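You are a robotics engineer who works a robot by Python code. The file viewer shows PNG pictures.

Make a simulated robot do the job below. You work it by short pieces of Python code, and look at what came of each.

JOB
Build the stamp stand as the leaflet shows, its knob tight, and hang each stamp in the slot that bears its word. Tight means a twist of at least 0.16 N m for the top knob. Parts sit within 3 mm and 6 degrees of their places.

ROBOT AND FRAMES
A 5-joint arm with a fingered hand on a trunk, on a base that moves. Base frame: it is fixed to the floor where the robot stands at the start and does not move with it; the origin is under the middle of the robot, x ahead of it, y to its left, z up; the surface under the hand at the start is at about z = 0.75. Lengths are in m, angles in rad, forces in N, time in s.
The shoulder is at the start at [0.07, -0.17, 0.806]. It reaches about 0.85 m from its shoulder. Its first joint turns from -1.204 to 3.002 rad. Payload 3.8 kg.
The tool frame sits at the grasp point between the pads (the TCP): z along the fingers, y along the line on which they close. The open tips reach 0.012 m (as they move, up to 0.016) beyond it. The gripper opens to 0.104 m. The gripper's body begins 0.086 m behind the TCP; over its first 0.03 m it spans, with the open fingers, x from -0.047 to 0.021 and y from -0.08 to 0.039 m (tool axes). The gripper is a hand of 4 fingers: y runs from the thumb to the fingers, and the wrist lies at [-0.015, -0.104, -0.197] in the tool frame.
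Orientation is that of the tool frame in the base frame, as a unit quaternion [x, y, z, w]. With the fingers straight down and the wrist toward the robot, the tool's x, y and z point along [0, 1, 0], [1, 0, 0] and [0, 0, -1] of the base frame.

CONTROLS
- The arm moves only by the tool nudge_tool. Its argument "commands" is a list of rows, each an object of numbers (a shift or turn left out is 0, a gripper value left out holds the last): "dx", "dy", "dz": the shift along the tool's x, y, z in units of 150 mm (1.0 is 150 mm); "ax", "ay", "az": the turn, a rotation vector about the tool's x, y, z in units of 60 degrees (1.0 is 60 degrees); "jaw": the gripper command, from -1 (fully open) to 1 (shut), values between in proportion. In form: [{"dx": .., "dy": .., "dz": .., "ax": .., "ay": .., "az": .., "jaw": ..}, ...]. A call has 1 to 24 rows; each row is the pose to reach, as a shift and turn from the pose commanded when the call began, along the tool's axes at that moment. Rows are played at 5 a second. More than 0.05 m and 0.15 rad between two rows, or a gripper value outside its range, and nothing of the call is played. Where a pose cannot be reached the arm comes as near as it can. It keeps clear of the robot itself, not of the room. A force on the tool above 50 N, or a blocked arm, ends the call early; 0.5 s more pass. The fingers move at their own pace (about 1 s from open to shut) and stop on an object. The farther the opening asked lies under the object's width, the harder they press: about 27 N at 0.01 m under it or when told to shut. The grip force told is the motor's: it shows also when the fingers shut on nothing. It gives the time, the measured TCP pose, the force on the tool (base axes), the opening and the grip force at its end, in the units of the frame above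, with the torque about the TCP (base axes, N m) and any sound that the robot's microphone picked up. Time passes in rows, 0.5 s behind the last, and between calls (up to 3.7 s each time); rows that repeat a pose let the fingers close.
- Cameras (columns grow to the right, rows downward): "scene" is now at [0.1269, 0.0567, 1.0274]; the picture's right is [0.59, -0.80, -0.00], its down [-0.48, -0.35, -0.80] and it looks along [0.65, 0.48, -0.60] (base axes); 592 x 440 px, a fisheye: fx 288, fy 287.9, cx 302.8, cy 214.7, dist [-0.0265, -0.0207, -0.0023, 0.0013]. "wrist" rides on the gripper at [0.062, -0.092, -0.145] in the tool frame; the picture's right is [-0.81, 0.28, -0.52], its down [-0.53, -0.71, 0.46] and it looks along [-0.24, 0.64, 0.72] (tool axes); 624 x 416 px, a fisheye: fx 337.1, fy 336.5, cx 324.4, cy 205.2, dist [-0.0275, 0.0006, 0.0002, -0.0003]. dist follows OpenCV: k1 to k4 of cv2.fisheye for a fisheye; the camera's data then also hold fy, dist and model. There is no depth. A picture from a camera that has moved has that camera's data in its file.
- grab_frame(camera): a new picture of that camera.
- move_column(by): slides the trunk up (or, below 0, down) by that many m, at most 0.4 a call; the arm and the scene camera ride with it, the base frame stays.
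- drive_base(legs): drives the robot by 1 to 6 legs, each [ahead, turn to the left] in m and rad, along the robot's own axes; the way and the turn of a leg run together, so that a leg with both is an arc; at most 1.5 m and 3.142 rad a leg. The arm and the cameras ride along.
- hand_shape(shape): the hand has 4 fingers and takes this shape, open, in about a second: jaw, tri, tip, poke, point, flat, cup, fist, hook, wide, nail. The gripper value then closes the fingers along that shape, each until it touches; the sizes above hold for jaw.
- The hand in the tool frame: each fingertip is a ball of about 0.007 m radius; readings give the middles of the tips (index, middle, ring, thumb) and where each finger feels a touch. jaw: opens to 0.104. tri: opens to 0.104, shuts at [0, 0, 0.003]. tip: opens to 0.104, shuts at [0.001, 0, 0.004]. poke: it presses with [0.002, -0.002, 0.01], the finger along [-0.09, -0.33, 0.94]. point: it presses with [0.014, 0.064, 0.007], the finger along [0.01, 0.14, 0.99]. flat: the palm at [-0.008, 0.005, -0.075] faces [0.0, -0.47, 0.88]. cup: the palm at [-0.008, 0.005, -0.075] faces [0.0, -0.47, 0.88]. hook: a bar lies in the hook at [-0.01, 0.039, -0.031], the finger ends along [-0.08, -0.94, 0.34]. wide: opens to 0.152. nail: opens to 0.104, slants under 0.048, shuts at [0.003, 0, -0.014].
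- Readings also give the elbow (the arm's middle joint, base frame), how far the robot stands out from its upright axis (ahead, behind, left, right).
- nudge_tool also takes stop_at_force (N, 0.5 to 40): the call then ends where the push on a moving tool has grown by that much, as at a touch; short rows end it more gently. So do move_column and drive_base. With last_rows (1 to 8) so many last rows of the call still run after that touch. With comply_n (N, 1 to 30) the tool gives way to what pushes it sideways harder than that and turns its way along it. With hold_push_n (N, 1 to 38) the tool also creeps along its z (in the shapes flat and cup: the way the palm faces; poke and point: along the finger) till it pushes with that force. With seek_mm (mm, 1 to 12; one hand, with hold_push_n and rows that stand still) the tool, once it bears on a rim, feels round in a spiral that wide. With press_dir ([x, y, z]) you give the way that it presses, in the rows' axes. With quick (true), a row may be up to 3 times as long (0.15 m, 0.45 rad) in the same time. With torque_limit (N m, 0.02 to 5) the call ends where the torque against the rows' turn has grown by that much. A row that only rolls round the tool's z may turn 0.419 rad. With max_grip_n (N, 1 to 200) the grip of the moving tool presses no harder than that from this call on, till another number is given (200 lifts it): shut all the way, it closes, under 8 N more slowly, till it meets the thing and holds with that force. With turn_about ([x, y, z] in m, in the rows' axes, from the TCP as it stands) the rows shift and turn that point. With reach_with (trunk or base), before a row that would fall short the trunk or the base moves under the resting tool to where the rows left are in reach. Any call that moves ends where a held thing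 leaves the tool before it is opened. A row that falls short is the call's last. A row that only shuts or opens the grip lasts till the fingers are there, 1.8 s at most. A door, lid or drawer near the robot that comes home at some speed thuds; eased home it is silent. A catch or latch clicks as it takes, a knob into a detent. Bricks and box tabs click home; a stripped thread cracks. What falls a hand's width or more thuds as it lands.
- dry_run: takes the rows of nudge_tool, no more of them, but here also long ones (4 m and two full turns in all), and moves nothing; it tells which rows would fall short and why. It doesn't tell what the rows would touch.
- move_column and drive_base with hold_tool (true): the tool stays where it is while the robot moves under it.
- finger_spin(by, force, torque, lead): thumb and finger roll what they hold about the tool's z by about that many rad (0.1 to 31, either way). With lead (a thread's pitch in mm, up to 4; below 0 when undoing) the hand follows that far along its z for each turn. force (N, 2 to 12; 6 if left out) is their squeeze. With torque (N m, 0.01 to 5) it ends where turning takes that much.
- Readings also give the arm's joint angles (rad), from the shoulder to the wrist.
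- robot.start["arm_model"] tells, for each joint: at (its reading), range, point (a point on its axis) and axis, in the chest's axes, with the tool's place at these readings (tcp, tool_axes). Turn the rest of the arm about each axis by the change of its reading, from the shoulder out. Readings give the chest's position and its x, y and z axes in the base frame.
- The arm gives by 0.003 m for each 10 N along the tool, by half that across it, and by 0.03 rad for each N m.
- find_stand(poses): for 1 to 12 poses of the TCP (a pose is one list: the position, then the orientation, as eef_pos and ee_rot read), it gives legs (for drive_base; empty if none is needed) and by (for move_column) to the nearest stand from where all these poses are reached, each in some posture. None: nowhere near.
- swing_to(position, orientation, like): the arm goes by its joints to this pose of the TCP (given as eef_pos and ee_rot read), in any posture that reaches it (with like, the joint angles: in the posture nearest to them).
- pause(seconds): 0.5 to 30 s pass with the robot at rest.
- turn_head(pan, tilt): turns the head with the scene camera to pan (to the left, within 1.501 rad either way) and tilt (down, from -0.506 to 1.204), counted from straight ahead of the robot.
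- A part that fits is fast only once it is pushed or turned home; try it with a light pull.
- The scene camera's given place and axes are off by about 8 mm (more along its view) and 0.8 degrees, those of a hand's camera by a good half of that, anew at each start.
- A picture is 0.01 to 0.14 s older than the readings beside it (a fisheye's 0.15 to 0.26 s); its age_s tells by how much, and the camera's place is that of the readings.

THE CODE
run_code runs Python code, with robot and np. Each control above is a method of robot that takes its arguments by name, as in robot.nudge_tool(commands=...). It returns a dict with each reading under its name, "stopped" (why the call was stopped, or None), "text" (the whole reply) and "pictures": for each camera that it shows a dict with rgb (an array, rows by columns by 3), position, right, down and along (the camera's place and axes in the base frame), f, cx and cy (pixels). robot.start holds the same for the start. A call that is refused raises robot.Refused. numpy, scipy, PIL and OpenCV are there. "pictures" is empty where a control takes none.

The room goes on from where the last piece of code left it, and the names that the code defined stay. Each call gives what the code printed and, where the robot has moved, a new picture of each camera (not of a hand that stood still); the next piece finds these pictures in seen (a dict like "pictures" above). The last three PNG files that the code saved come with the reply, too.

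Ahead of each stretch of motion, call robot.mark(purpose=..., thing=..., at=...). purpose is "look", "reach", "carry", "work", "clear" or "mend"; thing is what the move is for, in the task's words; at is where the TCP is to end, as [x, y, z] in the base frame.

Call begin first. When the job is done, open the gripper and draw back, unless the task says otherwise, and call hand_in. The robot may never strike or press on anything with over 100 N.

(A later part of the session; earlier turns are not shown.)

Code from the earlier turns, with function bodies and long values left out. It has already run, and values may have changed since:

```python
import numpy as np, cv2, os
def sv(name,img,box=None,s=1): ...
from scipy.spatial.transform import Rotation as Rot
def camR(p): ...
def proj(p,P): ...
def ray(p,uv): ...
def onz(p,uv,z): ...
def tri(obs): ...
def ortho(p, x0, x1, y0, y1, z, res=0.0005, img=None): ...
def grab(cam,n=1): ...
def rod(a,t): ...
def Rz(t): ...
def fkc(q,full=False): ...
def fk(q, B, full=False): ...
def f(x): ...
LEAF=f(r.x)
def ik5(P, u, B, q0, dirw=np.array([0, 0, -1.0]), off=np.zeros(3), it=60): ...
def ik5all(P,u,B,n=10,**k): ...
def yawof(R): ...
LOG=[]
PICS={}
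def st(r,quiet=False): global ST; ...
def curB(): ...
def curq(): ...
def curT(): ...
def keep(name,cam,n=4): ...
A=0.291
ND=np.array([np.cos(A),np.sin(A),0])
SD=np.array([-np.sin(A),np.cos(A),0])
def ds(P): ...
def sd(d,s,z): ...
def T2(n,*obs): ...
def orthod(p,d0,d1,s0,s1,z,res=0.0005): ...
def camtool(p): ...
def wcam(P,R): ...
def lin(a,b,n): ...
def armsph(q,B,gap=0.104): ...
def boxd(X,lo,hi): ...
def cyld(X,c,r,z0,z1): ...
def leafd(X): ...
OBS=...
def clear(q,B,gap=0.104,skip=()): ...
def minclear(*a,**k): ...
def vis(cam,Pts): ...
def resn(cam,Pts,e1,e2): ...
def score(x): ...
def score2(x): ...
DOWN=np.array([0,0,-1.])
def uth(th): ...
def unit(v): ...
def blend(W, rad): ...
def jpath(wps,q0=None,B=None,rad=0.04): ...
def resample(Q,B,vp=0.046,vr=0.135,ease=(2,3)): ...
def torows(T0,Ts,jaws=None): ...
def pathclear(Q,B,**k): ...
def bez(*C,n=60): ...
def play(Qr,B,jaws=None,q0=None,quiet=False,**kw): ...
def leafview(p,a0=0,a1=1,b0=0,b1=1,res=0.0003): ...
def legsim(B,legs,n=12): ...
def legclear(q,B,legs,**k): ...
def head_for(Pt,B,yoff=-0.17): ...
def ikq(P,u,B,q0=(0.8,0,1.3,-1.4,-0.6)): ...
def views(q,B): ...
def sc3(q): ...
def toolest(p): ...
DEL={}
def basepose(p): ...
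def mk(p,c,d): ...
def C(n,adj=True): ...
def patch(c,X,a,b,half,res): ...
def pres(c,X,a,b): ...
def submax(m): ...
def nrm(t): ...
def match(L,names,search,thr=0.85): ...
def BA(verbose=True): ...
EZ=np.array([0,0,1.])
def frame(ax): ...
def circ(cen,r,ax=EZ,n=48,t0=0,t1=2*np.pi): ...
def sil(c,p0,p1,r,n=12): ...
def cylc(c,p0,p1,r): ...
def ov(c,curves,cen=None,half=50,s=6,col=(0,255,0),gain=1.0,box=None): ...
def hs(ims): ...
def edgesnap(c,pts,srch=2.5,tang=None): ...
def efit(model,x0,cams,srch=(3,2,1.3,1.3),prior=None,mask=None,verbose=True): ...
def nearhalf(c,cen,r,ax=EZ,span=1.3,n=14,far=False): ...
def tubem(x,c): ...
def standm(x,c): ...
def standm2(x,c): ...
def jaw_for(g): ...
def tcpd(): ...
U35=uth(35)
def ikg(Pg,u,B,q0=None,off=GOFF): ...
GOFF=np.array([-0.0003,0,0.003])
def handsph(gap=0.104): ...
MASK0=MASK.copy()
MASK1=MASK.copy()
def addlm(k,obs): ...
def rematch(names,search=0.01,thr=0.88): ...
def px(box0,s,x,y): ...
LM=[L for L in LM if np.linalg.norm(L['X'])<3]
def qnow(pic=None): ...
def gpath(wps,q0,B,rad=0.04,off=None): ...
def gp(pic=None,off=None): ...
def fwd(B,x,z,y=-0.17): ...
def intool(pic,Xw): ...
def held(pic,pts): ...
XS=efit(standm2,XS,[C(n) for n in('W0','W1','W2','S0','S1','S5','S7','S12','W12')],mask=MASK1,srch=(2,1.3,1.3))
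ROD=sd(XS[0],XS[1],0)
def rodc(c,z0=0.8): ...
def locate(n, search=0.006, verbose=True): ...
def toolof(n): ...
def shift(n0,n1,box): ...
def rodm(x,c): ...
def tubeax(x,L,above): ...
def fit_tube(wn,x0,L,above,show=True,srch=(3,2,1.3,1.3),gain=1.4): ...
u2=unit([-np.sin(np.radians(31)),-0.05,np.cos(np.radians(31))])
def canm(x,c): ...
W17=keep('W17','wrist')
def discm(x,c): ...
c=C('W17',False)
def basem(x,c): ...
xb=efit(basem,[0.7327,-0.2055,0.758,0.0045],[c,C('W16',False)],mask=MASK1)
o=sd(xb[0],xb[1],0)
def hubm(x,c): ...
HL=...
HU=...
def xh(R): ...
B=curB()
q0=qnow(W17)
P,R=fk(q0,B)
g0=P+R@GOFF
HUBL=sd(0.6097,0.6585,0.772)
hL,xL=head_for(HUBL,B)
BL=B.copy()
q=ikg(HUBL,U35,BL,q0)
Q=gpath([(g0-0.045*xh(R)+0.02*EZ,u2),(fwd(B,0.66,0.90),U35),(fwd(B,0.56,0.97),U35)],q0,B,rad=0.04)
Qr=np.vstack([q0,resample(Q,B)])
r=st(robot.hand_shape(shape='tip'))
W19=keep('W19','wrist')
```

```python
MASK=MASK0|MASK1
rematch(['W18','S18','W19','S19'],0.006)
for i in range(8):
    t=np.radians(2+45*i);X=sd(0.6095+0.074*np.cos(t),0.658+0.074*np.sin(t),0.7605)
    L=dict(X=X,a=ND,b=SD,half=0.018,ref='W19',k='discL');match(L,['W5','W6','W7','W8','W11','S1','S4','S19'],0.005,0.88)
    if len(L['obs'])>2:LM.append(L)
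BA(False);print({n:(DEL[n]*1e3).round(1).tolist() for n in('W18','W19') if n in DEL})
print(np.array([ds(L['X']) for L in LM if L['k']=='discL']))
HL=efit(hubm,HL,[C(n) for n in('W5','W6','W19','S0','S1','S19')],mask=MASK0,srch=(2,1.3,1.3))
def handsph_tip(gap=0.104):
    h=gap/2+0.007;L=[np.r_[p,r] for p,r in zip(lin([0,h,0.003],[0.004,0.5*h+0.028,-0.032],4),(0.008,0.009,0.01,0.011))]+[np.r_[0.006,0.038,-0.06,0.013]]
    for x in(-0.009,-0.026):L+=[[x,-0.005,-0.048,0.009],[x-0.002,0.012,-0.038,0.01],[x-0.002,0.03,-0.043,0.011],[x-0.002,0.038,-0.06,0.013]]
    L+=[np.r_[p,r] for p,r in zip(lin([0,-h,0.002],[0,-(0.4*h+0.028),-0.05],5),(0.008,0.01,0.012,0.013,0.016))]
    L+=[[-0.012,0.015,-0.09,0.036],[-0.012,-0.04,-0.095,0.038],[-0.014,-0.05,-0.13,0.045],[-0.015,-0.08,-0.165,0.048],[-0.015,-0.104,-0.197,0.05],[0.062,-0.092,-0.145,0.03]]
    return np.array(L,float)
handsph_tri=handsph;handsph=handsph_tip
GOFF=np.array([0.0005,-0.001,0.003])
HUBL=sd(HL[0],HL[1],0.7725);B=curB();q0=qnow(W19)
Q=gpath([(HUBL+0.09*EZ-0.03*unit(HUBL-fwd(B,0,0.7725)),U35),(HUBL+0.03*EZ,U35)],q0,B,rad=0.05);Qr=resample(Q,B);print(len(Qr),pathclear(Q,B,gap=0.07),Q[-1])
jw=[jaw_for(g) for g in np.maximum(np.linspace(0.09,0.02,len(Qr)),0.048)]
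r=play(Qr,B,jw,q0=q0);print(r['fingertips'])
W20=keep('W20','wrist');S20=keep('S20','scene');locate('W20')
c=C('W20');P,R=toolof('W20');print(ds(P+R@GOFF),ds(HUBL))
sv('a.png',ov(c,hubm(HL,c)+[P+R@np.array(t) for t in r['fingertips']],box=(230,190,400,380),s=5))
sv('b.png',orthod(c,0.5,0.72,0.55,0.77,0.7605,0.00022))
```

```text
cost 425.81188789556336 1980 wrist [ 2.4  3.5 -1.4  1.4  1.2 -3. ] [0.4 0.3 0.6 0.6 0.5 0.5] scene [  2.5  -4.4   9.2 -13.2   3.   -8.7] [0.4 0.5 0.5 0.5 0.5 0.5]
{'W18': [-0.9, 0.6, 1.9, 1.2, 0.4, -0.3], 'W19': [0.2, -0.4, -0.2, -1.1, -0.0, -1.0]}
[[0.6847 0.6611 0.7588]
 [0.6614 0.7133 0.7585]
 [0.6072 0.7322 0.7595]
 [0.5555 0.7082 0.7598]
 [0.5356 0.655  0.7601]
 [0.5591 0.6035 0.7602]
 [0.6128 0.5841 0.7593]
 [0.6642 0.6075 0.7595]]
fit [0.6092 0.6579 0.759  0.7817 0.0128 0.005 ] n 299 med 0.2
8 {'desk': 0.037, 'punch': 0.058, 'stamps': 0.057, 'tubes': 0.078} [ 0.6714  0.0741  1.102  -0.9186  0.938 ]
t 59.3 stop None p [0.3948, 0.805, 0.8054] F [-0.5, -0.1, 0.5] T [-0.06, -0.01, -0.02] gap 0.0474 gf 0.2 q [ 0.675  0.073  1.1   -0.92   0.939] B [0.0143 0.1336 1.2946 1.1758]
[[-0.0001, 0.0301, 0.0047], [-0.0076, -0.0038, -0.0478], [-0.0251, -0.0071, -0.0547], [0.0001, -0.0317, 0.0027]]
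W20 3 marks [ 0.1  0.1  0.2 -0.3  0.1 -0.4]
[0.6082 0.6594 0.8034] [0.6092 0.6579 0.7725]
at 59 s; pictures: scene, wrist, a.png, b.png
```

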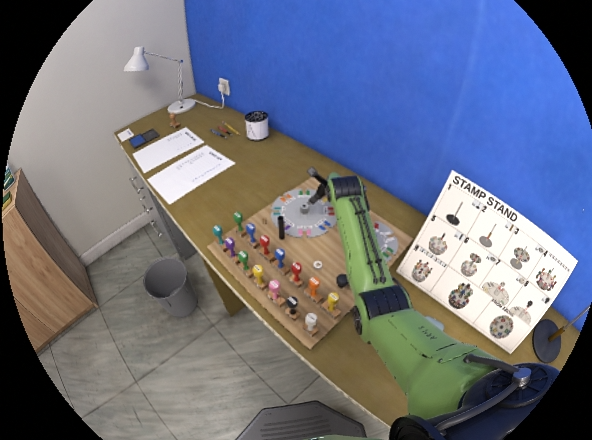

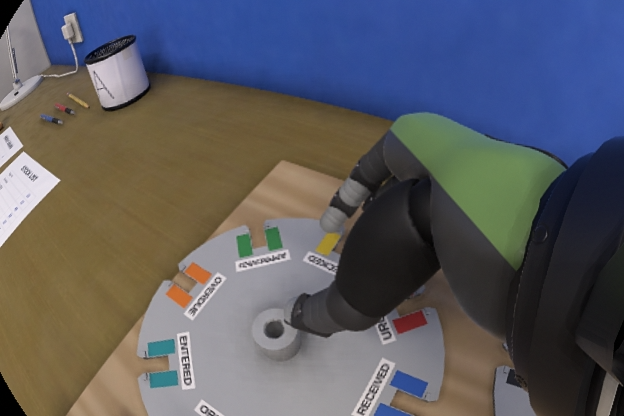

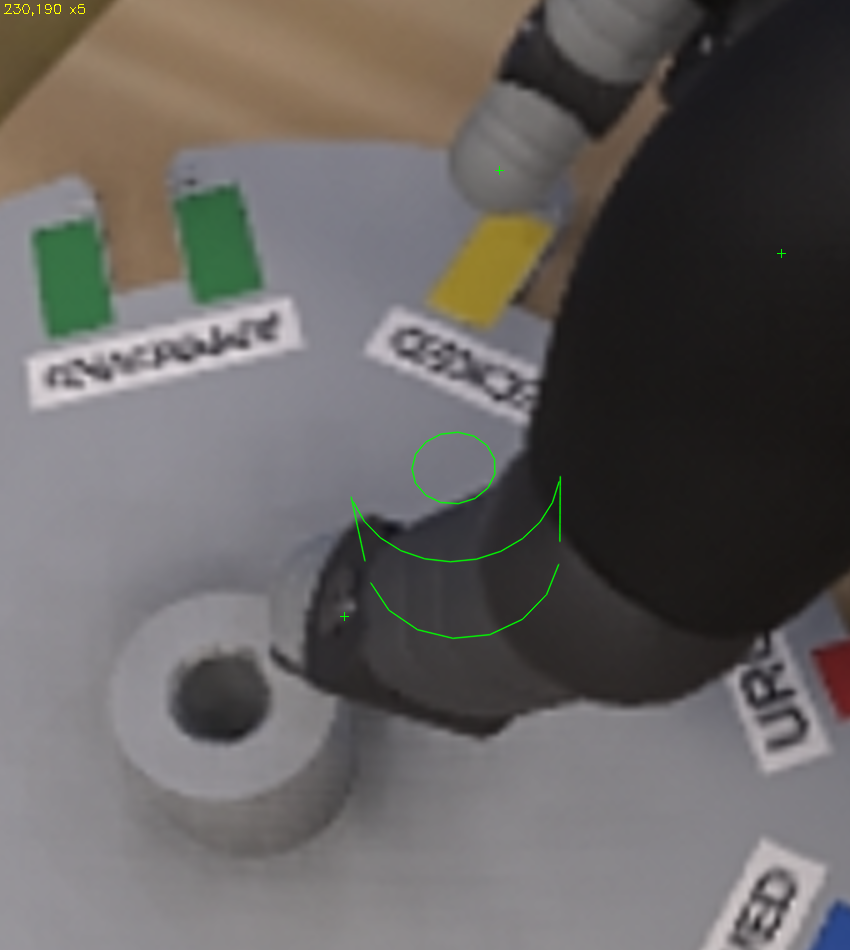

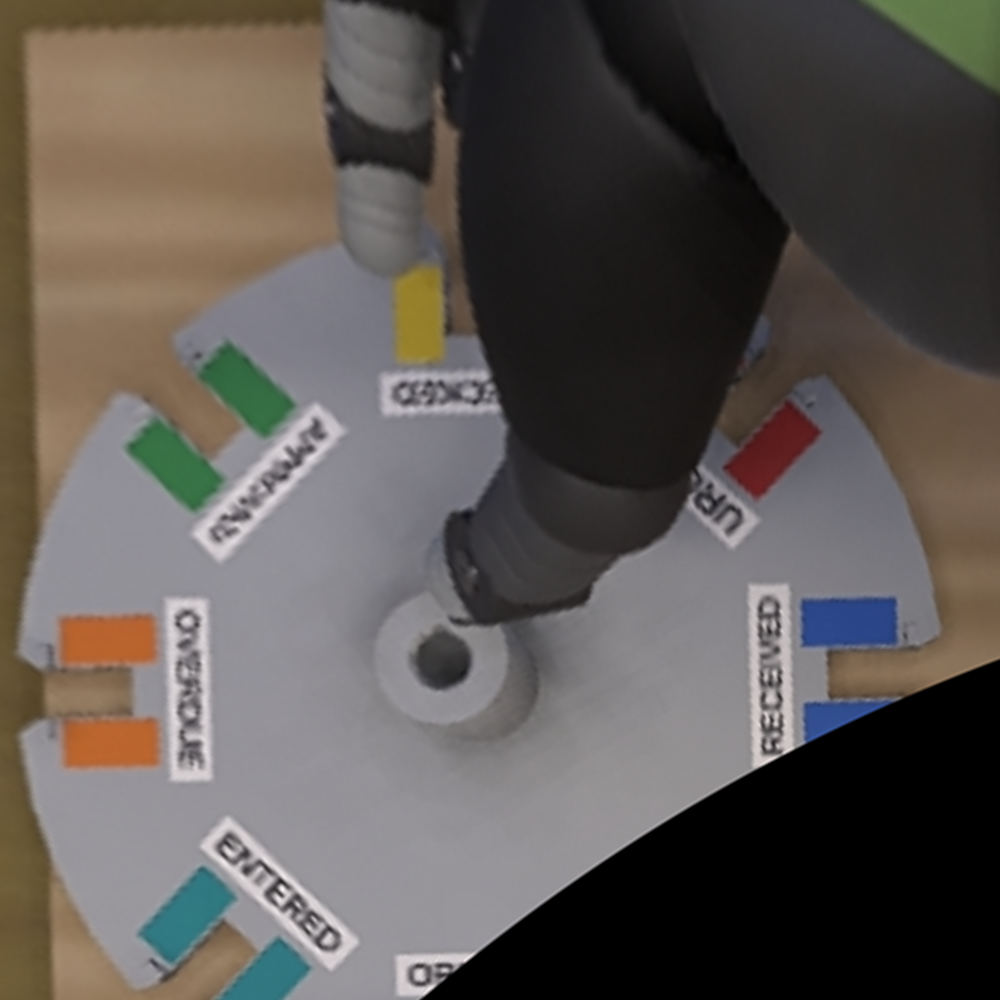

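```python
print(LOG[-1]['text'][-600:])
Wn=keep('W20b','wrist');Sn=keep('S20b','scene')
print(np.abs(Wn['rgb'].astype(float)-W20['rgb']).mean())
sv('a.png',hs([ov(C(n),[],box=(200,165,410,350),s=3) for n in('S19','S20b')]))
for L in LM:
    if L['k'] in('disc','disc2','discL') and ds(L['X'])[1]>0.55:L['gone']=True
def rematch(names,search=0.01,thr=0.88):
    for L in LM:
        if L.get('manual') or L.get('gone'):continue
        old=L['obs'];match(L,names,search,thr);old.update(L['obs']);L['obs']=old
DEL.pop('W20',None);locate('W20')
c=C('W20');X=ds(onz(c,px((230,190),5,220,698),0.7817))[0];print(X)
H2=efit(hubm,[X[0],X[1],0.759,0.7817,0.0128,0.0052],[c,C('S20')],mask=MASK1,srch=(2,1.3,1.3),prior=[1,1,0.001,0.0003,1,1])
sv('b.png',hs([ov(c,hubm(H2,c),sd(H2[0],H2[1],0.775),half=40,s=6),ov(C('S20'),hubm(H2,C('S20')),sd(H2[0],H2[1],0.775),half=40,s=6)]))
```

```text
_gap: 0.0474
finger_force: 0.2
shape: tip
fingertips: [[-0.0001, 0.0301, 0.0047], [-0.0076, -0.0038, -0.0478], [-0.0251, -0.0071, -0.0547], [0.0001, -0.0317, 0.0027]]
joint angles: [0.675, 0.073, 0.0, 1.1, 0.0, -0.92, 0.939]
elbow: [0.281, 0.372, 0.9297]
joints allow a turn about the tool's z of: [0.0, 0.0]
trunk travel left (down, up): [-0.628, 0.312]
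robot x, y, heading: [0.0156, 0.1359, 1.295]
stands out: [0.787, 0.272, 0.309, 0.309]
chest position: [0.0143, 0.1336, 1.1758]
chest axes: [[0.2727, 0.9621, -0.0001], [-0.9621, 0.2727, 0.0002], [0.0002, 0.0, 1.0]]
head pan, tilt: [-0.199, 0.799]
1.3864157010190663
W20 3 marks [ 0.1  0.1  0.2 -0.3  0.1 -0.4]
[0.5697 0.6648 0.7817]
fit [0.5698 0.6646 0.7592 0.7819 0.0126 0.0055] n 96 med 0.26
at 59 s; pictures: a.png, b.png
```

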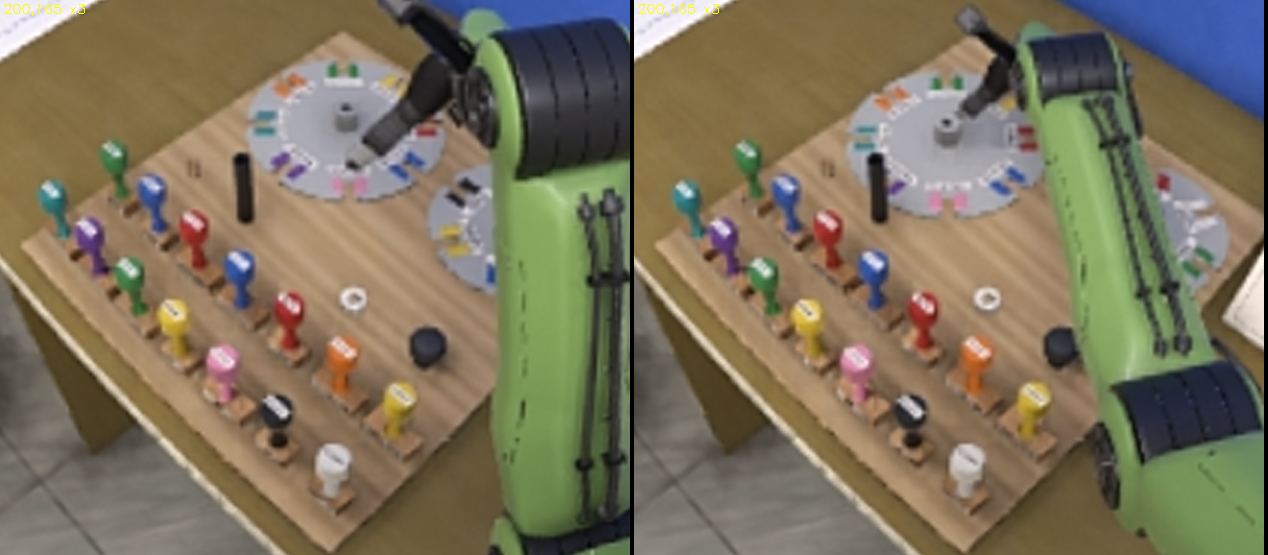

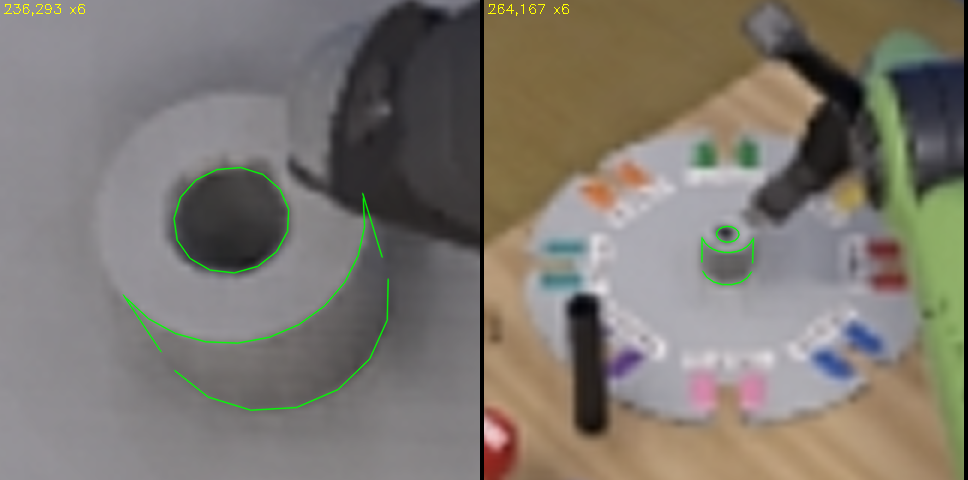

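```python
def qof(n):
    P,R=toolof(n);q,e=ik5(P,R.T@DOWN,curB(),curq());return q
HUBL=sd(H2[0],H2[1],0.7725);B=curB();q0=qof('W20')
robot.mark(purpose='reach',thing='large disc',at=[float(v) for v in HUBL])
Q=gpath([(HUBL+0.029*EZ,U35),(HUBL,U35)],q0,B,rad=0.012);Qr=resample(Q,B,vp=0.016,ease=(1,2));print(len(Qr),pathclear(Q,B,gap=0.048))
r=play(Qr,B,q0=q0)
W21=keep('W21','wrist');c=C('W21',False)
def hubtop(x,c): return [circ(sd(x[0],x[1],0.7818),0.0055,n=24),nearhalf(c,sd(x[0],x[1],0.7818),0.0126,n=14)]
x=efit(hubtop,H2[:2],[c]);print('hub in tool',intool(W21,sd(x[0],x[1],0.7725)),r['fingertips'])
sv('a.png',ov(c,hubtop(x,c),box=(260,190,400,340),s=5))
```

```text
5 {'desk': 0.007, 'punch': 0.075, 'stamps': 0.033, 'tubes': 0.06}
t 60.8 stop None p [0.3571, 0.7983, 0.7752] F [0.2, -0.9, 3.0] T [-0.05, 0.09, 0.02] gap 0.0471 gf 0.1 q [ 0.607  0.023  1.114 -0.862  0.887] B [0.0141 0.1332 1.2945 1.1759]
fit [0.5695 0.6646] n 38 med 0.25
hub in tool [ 0.0008 -0.0006  0.004 ] [[-0.0001, 0.0301, 0.0047], [-0.0076, -0.0038, -0.0478], [-0.0251, -0.0071, -0.0547], [0.0, -0.0323, 0.0034]]
at 61 s; pictures: scene, wrist, a.png
```

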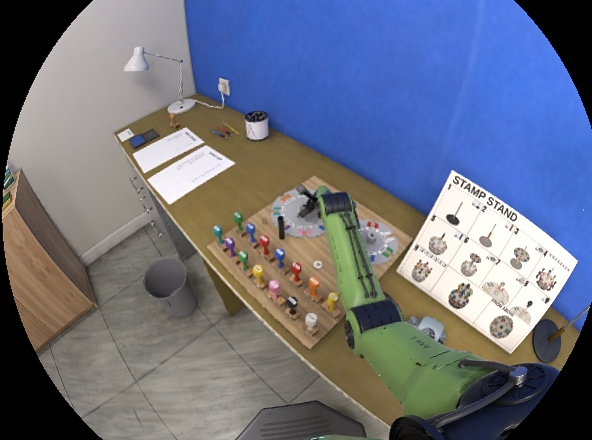

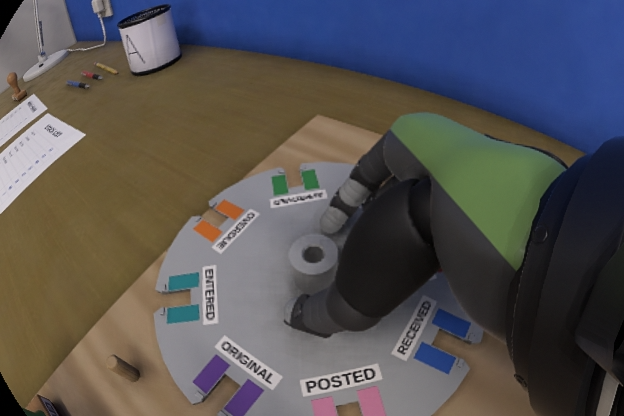

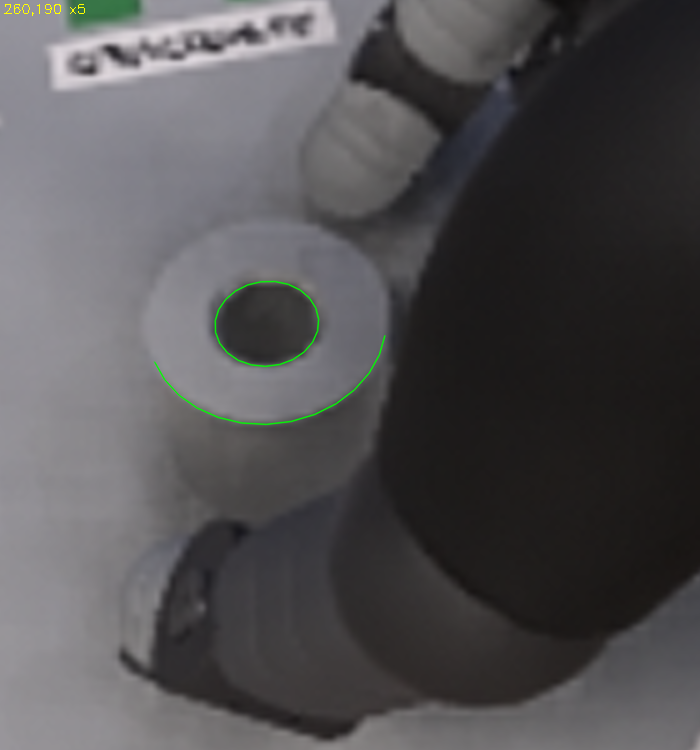

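```python
B=curB();q0=qnow(W21);G=sd(x[0],x[1],0.7755);qg=ikg(G,U35,B,q0)
r=play(np.array([qg,qg,qg]),B,[None,1.0,1.0],q0=q0,max_grip_n=12);print(r['touch'],r['fingertips'],r.get('mean force'))
W22=keep('W22','wrist')
robot.mark(purpose='carry',thing='large disc',at=[float(v) for v in ROD+0.85*EZ])
Q=gpath([(G+0.02*EZ+0.006*ND,U35),(G+0.10*EZ+0.008*ND,U35)],qg,B,rad=0.01);Qr=resample(Q,B,vp=0.03,ease=(3,2))
r=play(Qr,B,q0=qg);print(r['touch'],r['fingertips'],r.get('mean force'))
W23=keep('W23','wrist');S23=keep('S23','scene')
```

```text
t 63.1 stop None p [0.3551, 0.7986, 0.7761] F [-1.5, -1.0, -0.1] T [0.03, 0.0, 0.01] gap 0.0185 gf 12.0 q [ 0.611  0.021  1.117 -0.871  0.887] B [0.0142 0.1336 1.2946 1.1758]
[[0.0013, 0.0105, 0.0039], None, None, [-0.0004, -0.0136, 0.0031]] [[0.0005, 0.0141, 0.0034], [-0.0085, -0.0032, -0.0538], [-0.0245, -0.0072, -0.0625], [-0.0004, -0.0185, 0.0032]] [-1.33, -0.85, 0.08]
t 64.7 stop None p [0.3667, 0.7995, 0.873] F [0.3, 0.3, -2.0] T [0.0, -0.02, -0.01] gap 0.0185 gf 11.8 q [ 0.689  0.038  1.326 -1.162  0.894] B [0.0141 0.1335 1.2946 1.1755]
[[0.0008, 0.0099, 0.0041], None, None, [-0.0009, -0.0141, 0.0031]] [[0.0005, 0.0141, 0.0034], [-0.008, -0.0022, -0.0582], [-0.0253, -0.0044, -0.065], [-0.0004, -0.0185, 0.0032]] None
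at 65 s; pictures: scene, wrist
```

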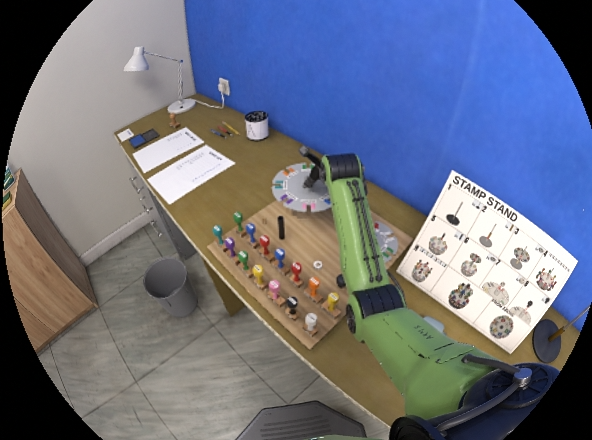

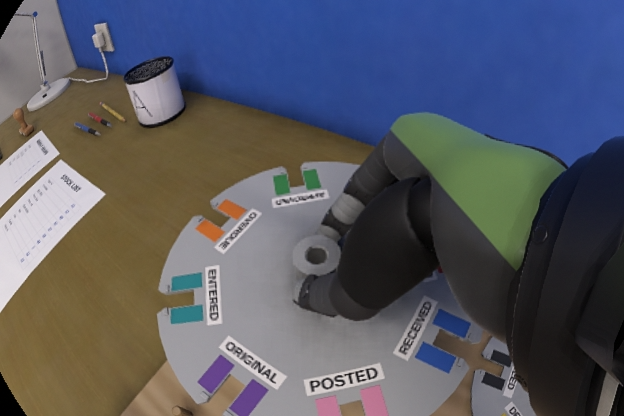

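```python
def discR(x):  # tilt about d, tilt about s, yaw (desk frame)
    return Rot.from_rotvec(x[0]*ND+x[1]*SD).as_matrix()@Rz(A+x[2])
def disc_curves(cen,R,sh,n,ks=None):
    r0,r1,w0,w1,r2,r3,wl=sh;out=[]
    for k in (range(n) if ks is None else ks):
        M=R@Rz(2*np.pi*k/n);f=lambda a,b,m:lin(a,b,m)@M.T+cen
        for s in(1,-1):
            out+=[f([r0+.002,s*w1,0],[r1-.002,s*w1,0],6),f([r0,s*(w0+.002),0],[r0,s*(w1-.002),0],3),f([r1,s*(w0+.002),0],[r1,s*(w1-.002),0],3),f([r2+.002,s*wl,0],[r3-.002,s*wl,0],3)]
        out+=[f([r2,-wl+.002,0],[r2,wl-.002,0],8)]
    return out
def maskof(poly):
    m=np.zeros((416,624),np.uint8);cv2.fillPoly(m,[np.array(poly)],1);cv2.fillPoly(m,[np.array([(0,0),(28,0),(0,55)]),np.array([(0,370),(28,416),(0,416)])],1);return m
MASK2=maskof([(282,330),(282,280),(305,272),(290,250),(292,232),(318,200),(400,108),(450,112),(570,160),(600,135),(624,130),(624,416),(525,416),(503,345),(440,278),(372,335),(315,342)])
SHL=np.array([0.071,0.092,0.006,0.0165,0.0595,0.0685,0.02])
m=lambda x,c:disc_curves(sd(x[0],x[1],x[2]),discR([0,0,x[3]]),x[4:],8)
x=efit(m,np.r_[0.5698,0.6646,0.760,0.027,SHL],[C('W20'),C('W21',False)],mask=MASK2,prior=[1,1,0.0005,1]+[1]*7);SHL=x[4:];ZT=x[2];YAW0=x[3]
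def fit_disc(wn,x0,sh,n,mask=None,prior=None,show=None,ks=None,srch=(5,3,2,1.3,1.3),extra=()):
    c=C(wn,False);m=lambda x,c:disc_curves(sd(*x[:3]),discR(x[3:]),sh,n,ks)
    x=efit(m,x0,[c]+list(extra),mask=MASK2 if mask is None else mask,prior=prior,srch=srch)
    if show:sv(show,ov(c,m(x,c)+[circ(sd(*x[:3])+0.022*discR(x[3:])[:,2],0.0055)],box=(130,120,520,416),s=3))
    return x
def disc_intool(wn,x):
    P,R=toolest(PICS[wn]);return R.T@(sd(*x[:3])-P),R.T@discR(x[3:])
def disc_fromtool(wn,D):
    P,R=toolest(PICS[wn]);M=R@D[1];z=M[:,2];tv=np.cross(EZ,z);tv*=np.arcsin(min(1,np.linalg.norm(tv)))/(np.linalg.norm(tv)+1e-12)
    Y=Rot.from_rotvec(-tv).as_matrix()@M;return np.r_[ds(P+R@D[0]),tv@ND,tv@SD,np.arctan2(Y[1,0],Y[0,0])-A]
x22=fit_disc('W22',[x[0],x[1],ZT,0,0,YAW0],SHL,8);D=disc_intool('W22',x22)
x23=fit_disc('W23',disc_fromtool('W23',D),SHL,8,show='a.png');D23=disc_intool('W23',x23);print(D[0],D23[0],D[1][:,2],D23[1][:,2])
```

```text
fit [0.5704 0.6653 0.7581 0.0246 0.072  0.0932 0.0096 0.0168 0.0603 0.1163 0.0203] n 344 med 0.15
fit [0.5708 0.6655 0.7576 0.003  0.0016 0.0244] n 187 med 0.11
fit [ 0.5817  0.6634  0.8546  0.0164 -0.0112  0.0134] n 187 med 0.11
[-0.0094  0.0016  0.0168] [-0.0093  0.0019  0.0171] [ 0.5724 -0.002  -0.82  ] [ 0.5597 -0.0151 -0.8286]
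at 65 s; pictures: a.png
```

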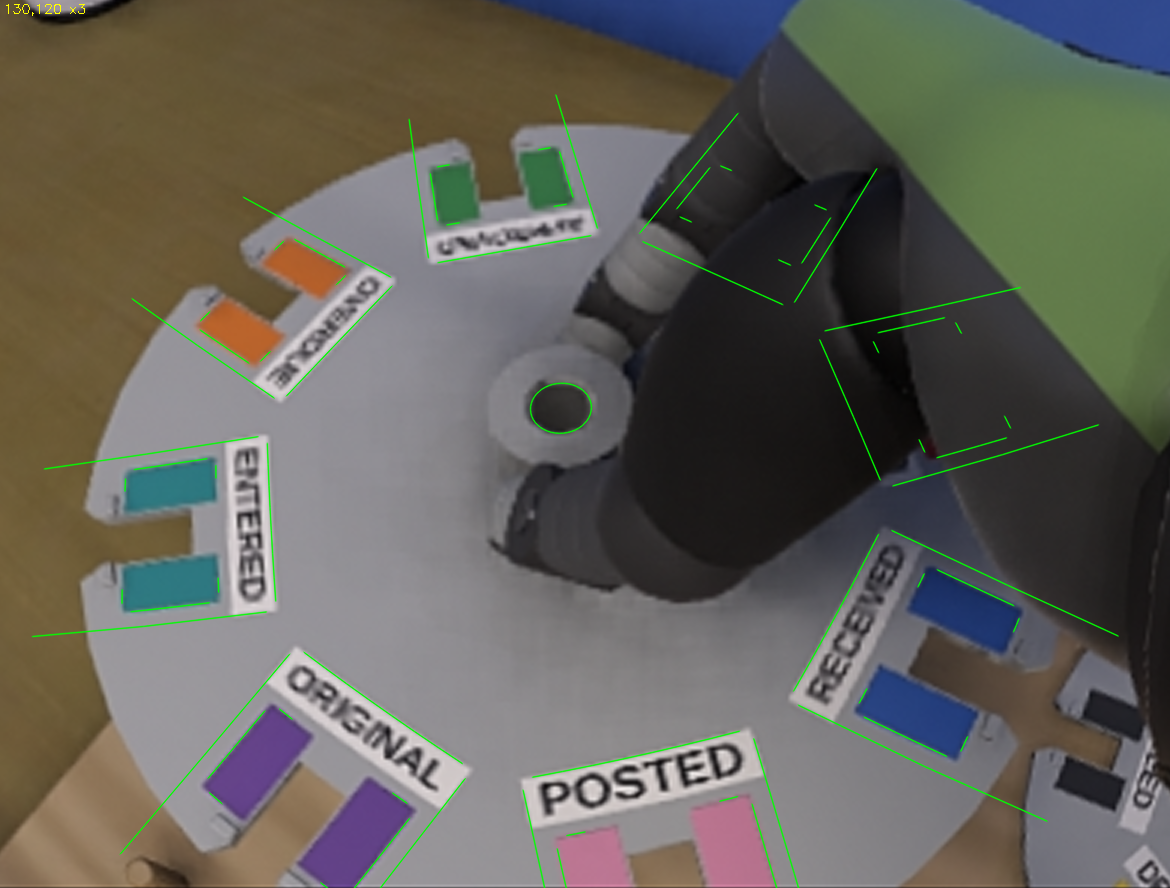

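```python
SH0=np.array([0.0715,0.0925,0.006,0.0167,0.060,0.069,0.0202])
m=lambda x,c:disc_curves(sd(x[0],x[1],0.7597),discR([0,0,x[2]]),x[3:],8)
x=efit(m,np.r_[0.5698,0.6646,0.025,SH0],[C('W20'),C('W21',False)],mask=MASK2,prior=[1,1,1,1,1,1e-6,1,1,1e-6,1]);SHL=x[3:]
x23=fit_disc('W23',x23,SHL,8);D23=disc_intool('W23',x23);print(D23[0])
def disc_clear(q,B,D,r,skip=()):
    P,R=fk(q,B);X=ds(circ(P+R@D[0],r,R@D[1][:,2],36));return {k:f(X).min()-0.003 for k,f in OBS.items() if k not in skip}
def dclear(QB,D,r):
    o=[disc_clear(q,b,D,r) for q,b in QB];return {n:round(float(min(x[n] for x in o)),3) for n in o[0] if min(x[n] for x in o)<0.08}
uD=-D23[1][:,2]
B=curB();q0=qnow(W23);g=gp(W23)
Q=gpath([(g+0.06*EZ,U35),(fwd(B,0.625,1.075,-0.16),uD)],q0,B,rad=0.05);Qr=resample(Q,B,vp=0.04);hS,xS=head_for(ROD,B)
print(len(Qr),Q[-1],dclear([(q,B) for q in Q],D23,0.102),dclear([(Q[-1],b) for b in legsim(B,[[0,hS-B[2]]],24)],D23,0.102))
r=play(Qr,B,q0=q0)
W24=keep('W24','wrist');S24=keep('S24','scene')
x24=fit_disc('W24',disc_fromtool('W24',D23),SHL,8);D24=disc_intool('W24',x24)
assert abs(x24[3])<0.08 and abs(x24[4])<0.08
r=st(robot.drive_base(legs=[[0,float(hS-curB()[2])]]));print(r['touch'])
W25=keep('W25','wrist');S25=keep('S25','scene')
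x25=fit_disc('W25',disc_fromtool('W25',D24),SHL,8,show='a.png');D25=disc_intool('W25',x25);print(D24[0],D25[0])
print('stand moved?',shift('S12','S25',(282,215,336,234)))
```

```text
fit [0.5698 0.6648 0.0245 0.0714 0.0924 0.006  0.0167 0.0599 0.069  0.0201] n 381 med 0.2
fit [ 0.5811  0.6628  0.856   0.0158 -0.0108  0.0133] n 210 med 0.11
[-0.0088  0.0011  0.0158]
8 [ 0.8553  0.0619  1.9524 -1.9734  0.9103] {'tubes': 0.02} {'wall': 0.062, 'leaf': 0.034, 'rod': 0.066}
t 66.7 stop None p [0.3396, 0.6912, 1.0768] F [0.4, 0.7, -2.1] T [0.01, 0.0, 0.0] gap 0.0181 gf 11.6 q [ 0.855  0.061  1.951 -1.969  0.909] B [0.0139 0.1332 1.2946 1.1755]
fit [ 0.5237  0.5666  1.0593  0.0276  0.0196 -0.0451] n 209 med 0.12
t 70.2 stop None p [0.6454, -0.0004, 1.0762] F [-0.2, 0.4, -3.4] T [-0.02, 0.01, -0.03] gap 0.018 gf 11.6 q [ 0.855  0.059  1.95  -1.969  0.908] B [0.0142 0.133  0.0428 1.1755]
[[0.0016, 0.0097, 0.004], None, None, [0.0014, -0.0136, 0.0028]]
fit [ 0.6206 -0.1853  1.0586  0.0205 -0.0027 -1.2993] n 208 med 0.11
[-0.0083  0.001   0.0163] [-0.0084  0.0013  0.0162]
stand moved? (array([-3.85, -0.15], dtype=float32), 0.973)
at 70 s; pictures: scene, wrist, a.png
```

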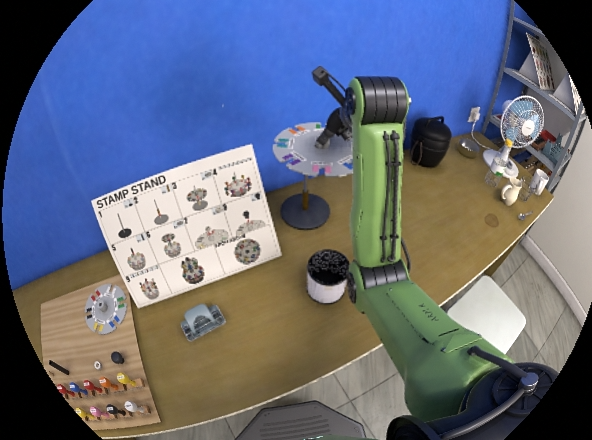

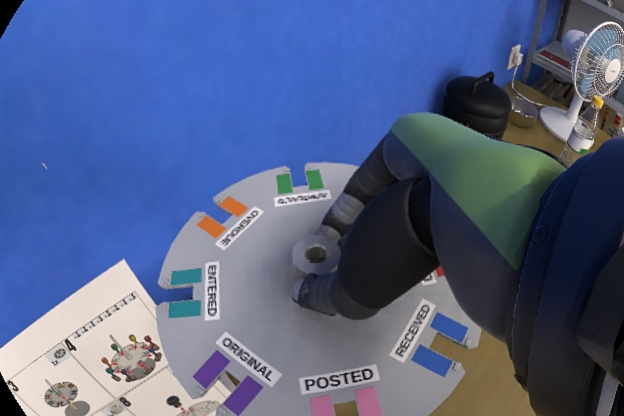

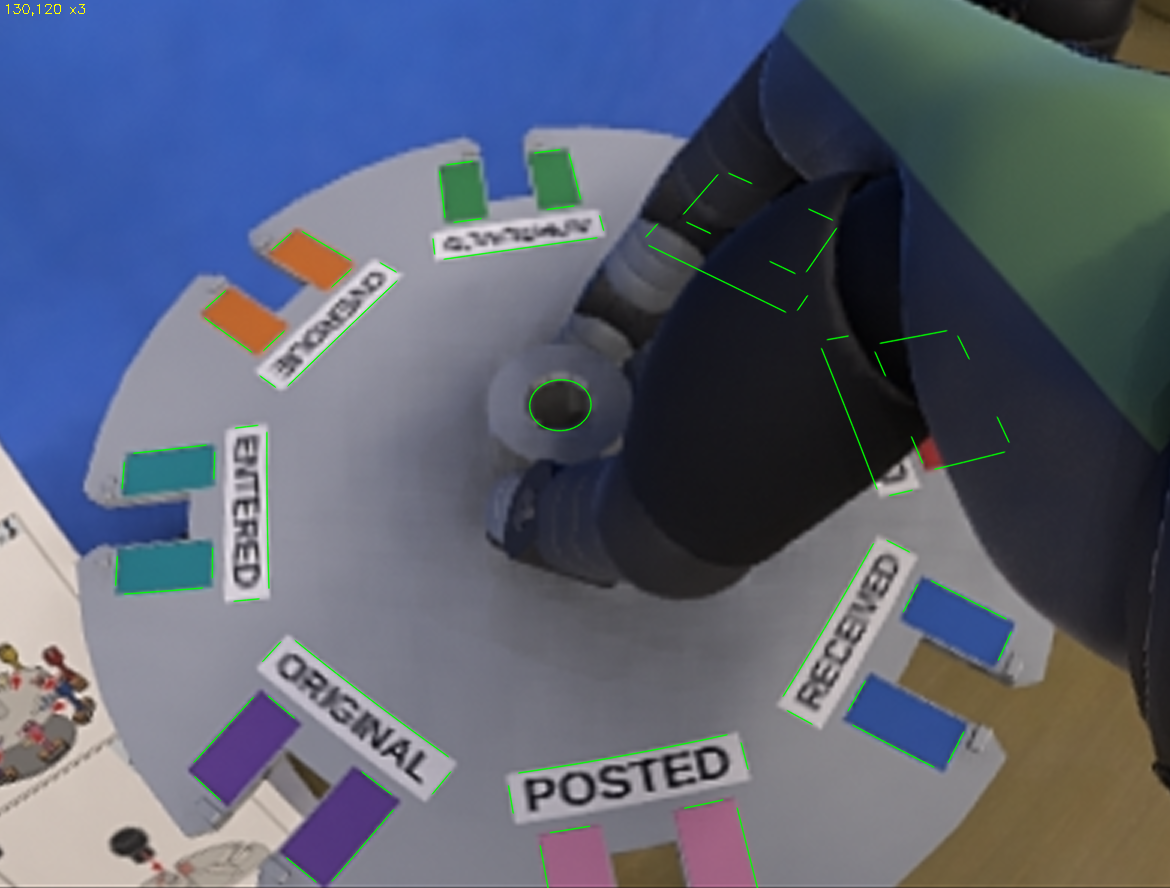

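```python
lf=np.array([L['X'] for L in LM if L['k']=='leaf' and len(L['obs'])>4]);cm=lf.mean(0);nL=np.linalg.svd(lf-cm)[2][2]
def onleaf(c,uv):
    d=ray(c,uv)[0];return c['position']+d*((cm-c['position'])@nL)/(d@nL)
e1=unit(np.cross(nL,EZ));e1*=np.sign(e1@(LEAF[1]-LEAF[0]));e2=np.cross(nL,e1);e2*=np.sign(e2[2])
MASKD=maskof([(155,416),(155,280),(195,210),(270,160),(350,155),(400,108),(450,112),(570,160),(600,135),(624,130),(624,416)])
grpA=['W12','W13','W14','W15','W16','W18','W3','W1','W2','S12','S16','S18','S25','S0','S1','S4']
def newlm(X,a,b,half,ref,k):
    global MASK
    L=dict(X=X,a=a,b=b,half=half,ref=ref,k=k);MASK=MASK1;match(L,[n for n in grpA if n not in('W3','W1','W2')],0.005,0.88);o=L['obs']
    MASK=MASK0;match(L,['W3','W1','W2'],0.005,0.88);o.update(L['obs']);MASK=MASKD;match(L,['W25'],0.005,0.88);o.update(L['obs']);L['obs']=o;LM.append(L);print(k,list(o))
c=C('W12')
for uv in((130,252),(138,288),(112,303),(88,319),(66,352),(150,340),(122,350)):
    newlm(onleaf(c,uv),e1,e2,0.012,'W12','leafTR')
X,e=tri([(C('W12'),(52,158)),(C('W15'),(12,121)),(C('S12'),(226.5,105))]);print(ds(X),e)
newlm(X,SD,EZ,0.015,'W13','wallmark')
MASK=MASKD;rematch(['W25','S25'],0.005);MASK=MASK1;rematch(['W13','W14','W15','W16','S16'],0.005);MASK=MASK0|MASK1
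BA(False);print({n:(DEL[n]*1e3).round(1).tolist() for n in('W12','W13','W14','W15','W16','W18','W25') if n in DEL})
def standm3(x,c):
    o=sd(x[0],x[1],0);return [nearhalf(c,o+x[2]*EZ,x[3],far=True,span=1.4,n=30),nearhalf(c,o+x[5]*EZ,x[3],span=1.4,n=30)]+sil(c,o+0.84*EZ,o+0.96*EZ,x[4],30)
for grp in(('W12','W13','W14','W18'),('W12',),('W13',),('W14',),('W15',),('W18',),('S12','S18'),('S25',)):
    print(grp,end=' ');x=efit(standm3,XS,[C(n) for n in grp],mask=MASK1,srch=(2,1.3,1.3),prior=[1,1,1,1,1,1] if len(grp)>2 else [1,1,1e-5,1e-5,1e-5,1e-5])
    if len(grp)>2:XS=x
```

```text
leafTR ['W12', 'W13', 'W14', 'W15', 'W18', 'S12', 'S16', 'S18', 'S25', 'S0', 'S1', 'S4', 'W1', 'W25']
leafTR ['W12', 'W13', 'W14', 'W15', 'W18', 'S12', 'S16', 'S18', 'S25', 'S0', 'S1', 'W1', 'W2', 'W25']
leafTR ['W12', 'W13', 'W14', 'W15', 'W18', 'S12', 'S16', 'S18', 'S25', 'S0', 'S1', 'W1', 'W2', 'W25']
leafTR ['W12', 'W14', 'W15', 'W18', 'S12', 'S16', 'S18', 'S25', 'S0', 'S1', 'W3', 'W1', 'W2', 'W25']
leafTR ['W12', 'S12', 'S16', 'S18', 'S25', 'S0', 'S1', 'W3', 'W2', 'W25']
leafTR ['W12', 'W18', 'S12', 'S16', 'S18', 'S25', 'S0', 'S1', 'W3', 'W1', 'W2', 'W25']
leafTR ['W12', 'W18', 'S12', 'S16', 'S18', 'S25', 'S0', 'S1', 'W3', 'W1', 'W2', 'W25']
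[ 0.8706 -0.032   1.0796] [array([0.9816, 1.3901]), array([-0.9785, -3.3013]), array([0.0014, 0.2402])]
wallmark ['W13', 'W18']
cost 521.5321790117086 2378 wrist [ 2.3  3.5 -1.7  1.1  1.3 -2.8] [0.4 0.3 0.5 0.5 0.5 0.5] scene [  2.6  -4.1   9.  -13.1   3.1  -8.4] [0.4 0.4 0.4 0.4 0.5 0.4]
{'W12': [0.9, 0.0, 0.5, -0.0, 0.8, -0.1], 'W13': [-0.4, 1.4, -1.0, -1.3, -0.5, -0.1], 'W14': [0.0, -0.7, 0.9, 0.6, 0.5, 0.6], 'W15': [-0.9, -1.9, -0.9, 0.4, -0.9, 1.0], 'W18': [-1.0, 0.8, 2.5, 1.8, 0.6, -0.8], 'W25': [0.2, 0.5, 0.0, -0.0, 0.1, -0.9]}
('W12', 'W13', 'W14', 'W18') fit [ 0.7334 -0.2057  0.7554  0.0755  0.005   0.7495] n 345 med 0.27
('W12',) fit [ 0.7335 -0.2056  0.7554  0.0755  0.005   0.7495] n 95 med 0.19
('W13',) fit [ 0.7334 -0.2045  0.7554  0.0755  0.005   0.7495] n 79 med 0.22
('W14',) fit [ 0.733  -0.2057  0.7554  0.0755  0.005   0.7495] n 86 med 0.2
('W15',) fit [ 0.734  -0.2036  0.7554  0.0755  0.005   0.7495] n 67 med 0.18
('W18',) fit [ 0.7334 -0.2058  0.7554  0.0755  0.005   0.7495] n 115 med 0.15
('S12', 'S18') fit [ 0.7335 -0.2047  0.7554  0.0755  0.005   0.7495] n 239 med 0.16
('S25',) fit [ 0.7339 -0.2044  0.7554  0.0755  0.005   0.7495] n 101 med 0.2
at 70 s; pictures: none, as the robot has not moved
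```

```python
RD=np.array([0.7335,-0.2052]);ROD=sd(RD[0],RD[1],0);OBS['rod']=lambda X:cyld(X,RD,0.005,0.75,0.991)
def bore(D): return D[0]-0.003*D[1][:,2],-D[1][:,2]
b_,u_=bore(D25);B=curB();q0=qof('W25')
Q=gpath([(ROD+1.022*EZ-0.015*ND,u_),(ROD+0.996*EZ,u_)],q0,B,off=b_,rad=0.03);Qr=resample(Q,B,vp=0.03);print(len(Qr),Q[-1],dclear([(q,B) for q in Q],D25,0.102))
r=play(Qr,B,q0=q0);print(r['touch'])
W26=keep('W26','wrist');S26=keep('S26','scene')
x26=fit_disc('W26',disc_fromtool('W26',D25),SHL,8);D26=disc_intool('W26',x26);b_,u_=bore(D26)
MASK=MASKD;locate('W26');locate('S26');P,R=toolof('W26');print('bore',ds(P+R@b_),'readings',ds(gp(W26,b_)),'rod',RD)
c=C('S26');m=lambda x,c:disc_curves(sd(x[0],x[1],ds(P+R@D26[0])[2]),R@D26[1],SHL,8,(1,2,3,4,5))
xs=efit(m,x26[:2],[c],srch=(1.5,1.2,1.2));sv('a.png',ov(c,m(xs,c)+rodc(c),ROD+0.98*EZ,half=(60,40),s=8))
```

```text
6 [ 0.9284  0.0295  1.4195 -1.508   0.8536] {'wall': 0.027, 'leaf': 0.023, 'rod': 0.055}
t 72.2 stop None p [0.7592, 0.013, 1.0186] F [-0.3, -0.3, -2.3] T [-0.06, -0.02, -0.02] gap 0.018 gf 11.9 q [ 0.93   0.031  1.419 -1.511  0.855] B [0.0138 0.133  0.0438 1.1752]
[[0.0014, 0.0102, 0.0039], None, None, [0.0007, -0.0137, 0.0031]]
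fit [ 0.7334 -0.2045  1.0004  0.0227 -0.0112 -1.262 ] n 211 med 0.11
W26 2 marks [-0.5 -0.6  0.   0.2 -0.1  0.3]
S26 64 marks [ 0.1  0.2 -0.1 -0.2  0.2 -0.1]
bore [ 0.7341 -0.2044  0.9978] readings [ 0.7334 -0.2045  0.9974] rod [ 0.7335 -0.2052]
fit [ 0.7339 -0.2041] n 163 med 0.27
at 72 s; pictures: scene, wrist, a.png
```

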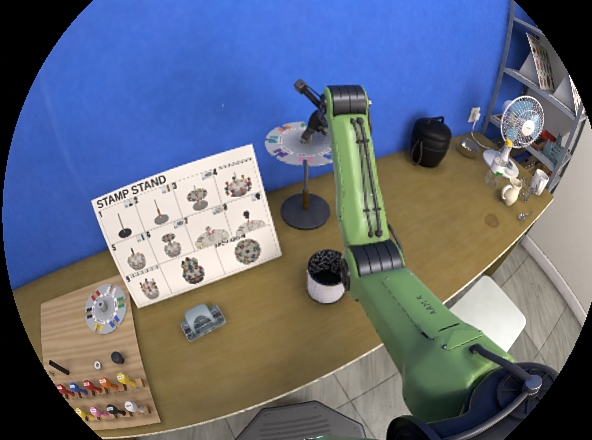

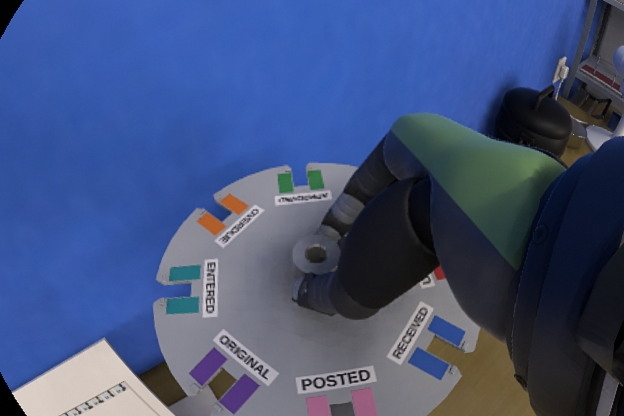

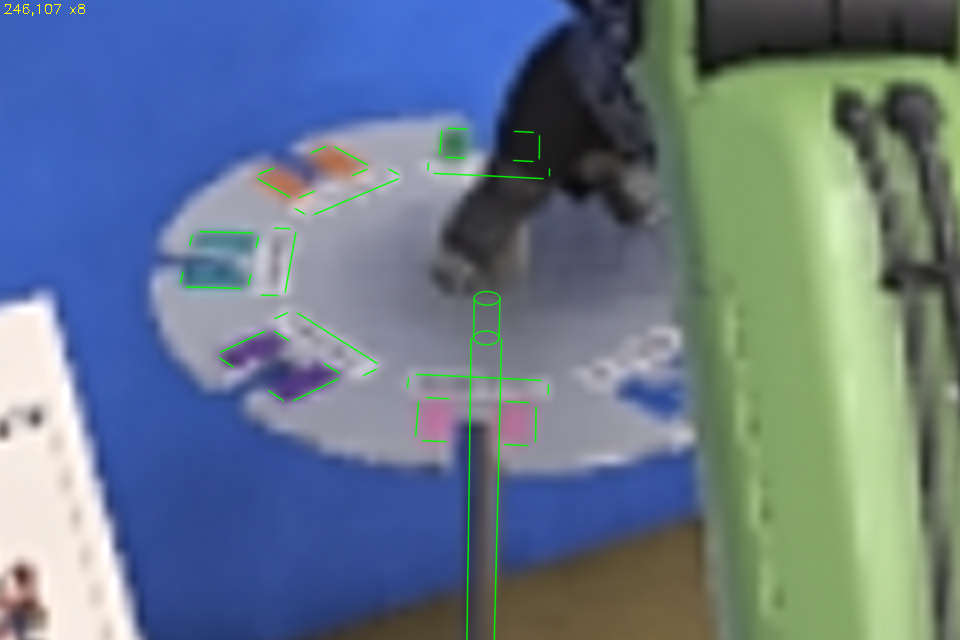

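```python
B=curB();q0=qof('W26');P,R=fk(q0,B);uh=R.T@DOWN;u_=unit(uh+bore(D26)[1])
Qr=np.array([ikg(ROD+z*EZ,u_,B,q0,b_) for z in [0.995,0.992]+list(np.arange(0.988,0.957,-0.005))])
r=play(Qr,B,q0=q0,stop_at_force=4);print(r['touch'])
W27=keep('W27','wrist');S27=keep('S27','scene')
x27=fit_disc('W27',disc_fromtool('W27',D26),SHL,8);D27=disc_intool('W27',x27)
```

```text
t 74.4 stop None p [0.7587, 0.0119, 0.9768] F [0.6, -0.3, -1.9] T [-0.02, -0.03, -0.03] gap 0.018 gf 11.8 q [ 0.859  0.033  1.407 -1.429  0.84 ] B [0.0137 0.133  0.0439 1.1752]
[[0.0008, 0.0114, 0.0039], None, None, [0.0003, -0.0138, 0.0023]]
fit [ 0.7327 -0.2059  0.9594  0.0183 -0.0162 -1.2536] n 211 med 0.14
at 74 s; pictures: scene, wrist
```

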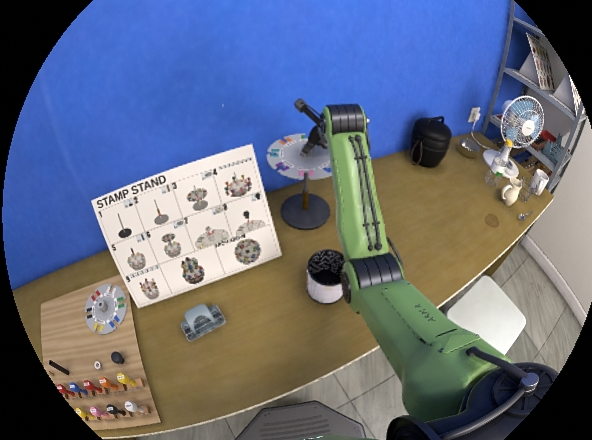

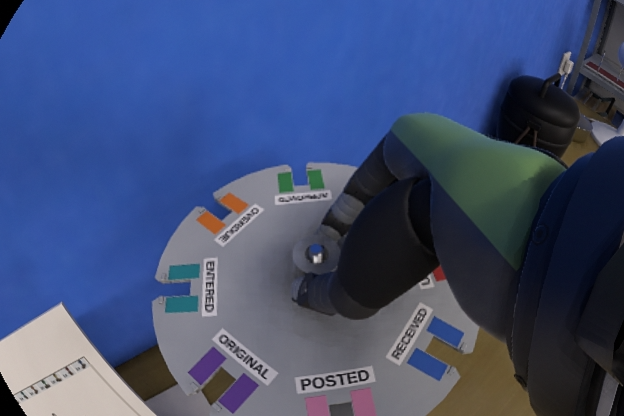

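```python
b_,u_=bore(D27);B=curB();q0=qnow(W27);P,R=fk(q0,B);u_=R.T@DOWN
Q=gpath([(ROD+0.90*EZ,u_),(ROD+0.8335*EZ,u_)],q0,B,off=b_,rad=0.01);Qr=resample(Q,B,vp=0.022,ease=(2,4));print(len(Qr),pathclear(Q,B,gap=0.025),dclear([(q,B) for q in Q],D27,0.102))
r=play(np.vstack([Qr,Qr[-1]]),B,q0=q0);print(r['touch'],r.get('mean force'))
W28=keep('W28','wrist');S28=keep('S28','scene')
x28=fit_disc('W28',disc_fromtool('W28',D27),SHL,8)
```

```text
8 {'can': 0.064, 'rod': 0.006} {'desk': 0.074, 'wall': 0.027, 'leaf': 0.023}
t 76.4 stop None p [0.7584, 0.0123, 0.8554] F [-1.8, -0.6, -1.6] T [-0.05, -0.01, 0.0] gap 0.0186 gf 12.6 q [ 0.693  0.03   1.264 -1.119  0.845] B [0.0136 0.1328 0.0439 1.1752]
[[0.0009, 0.0109, 0.0043], None, None, [0.001, -0.0135, 0.0029]] None
fit [ 0.7327 -0.2061  0.8372  0.0085  0.0039 -1.2452] n 199 med 0.13
at 76 s; pictures: scene, wrist
```

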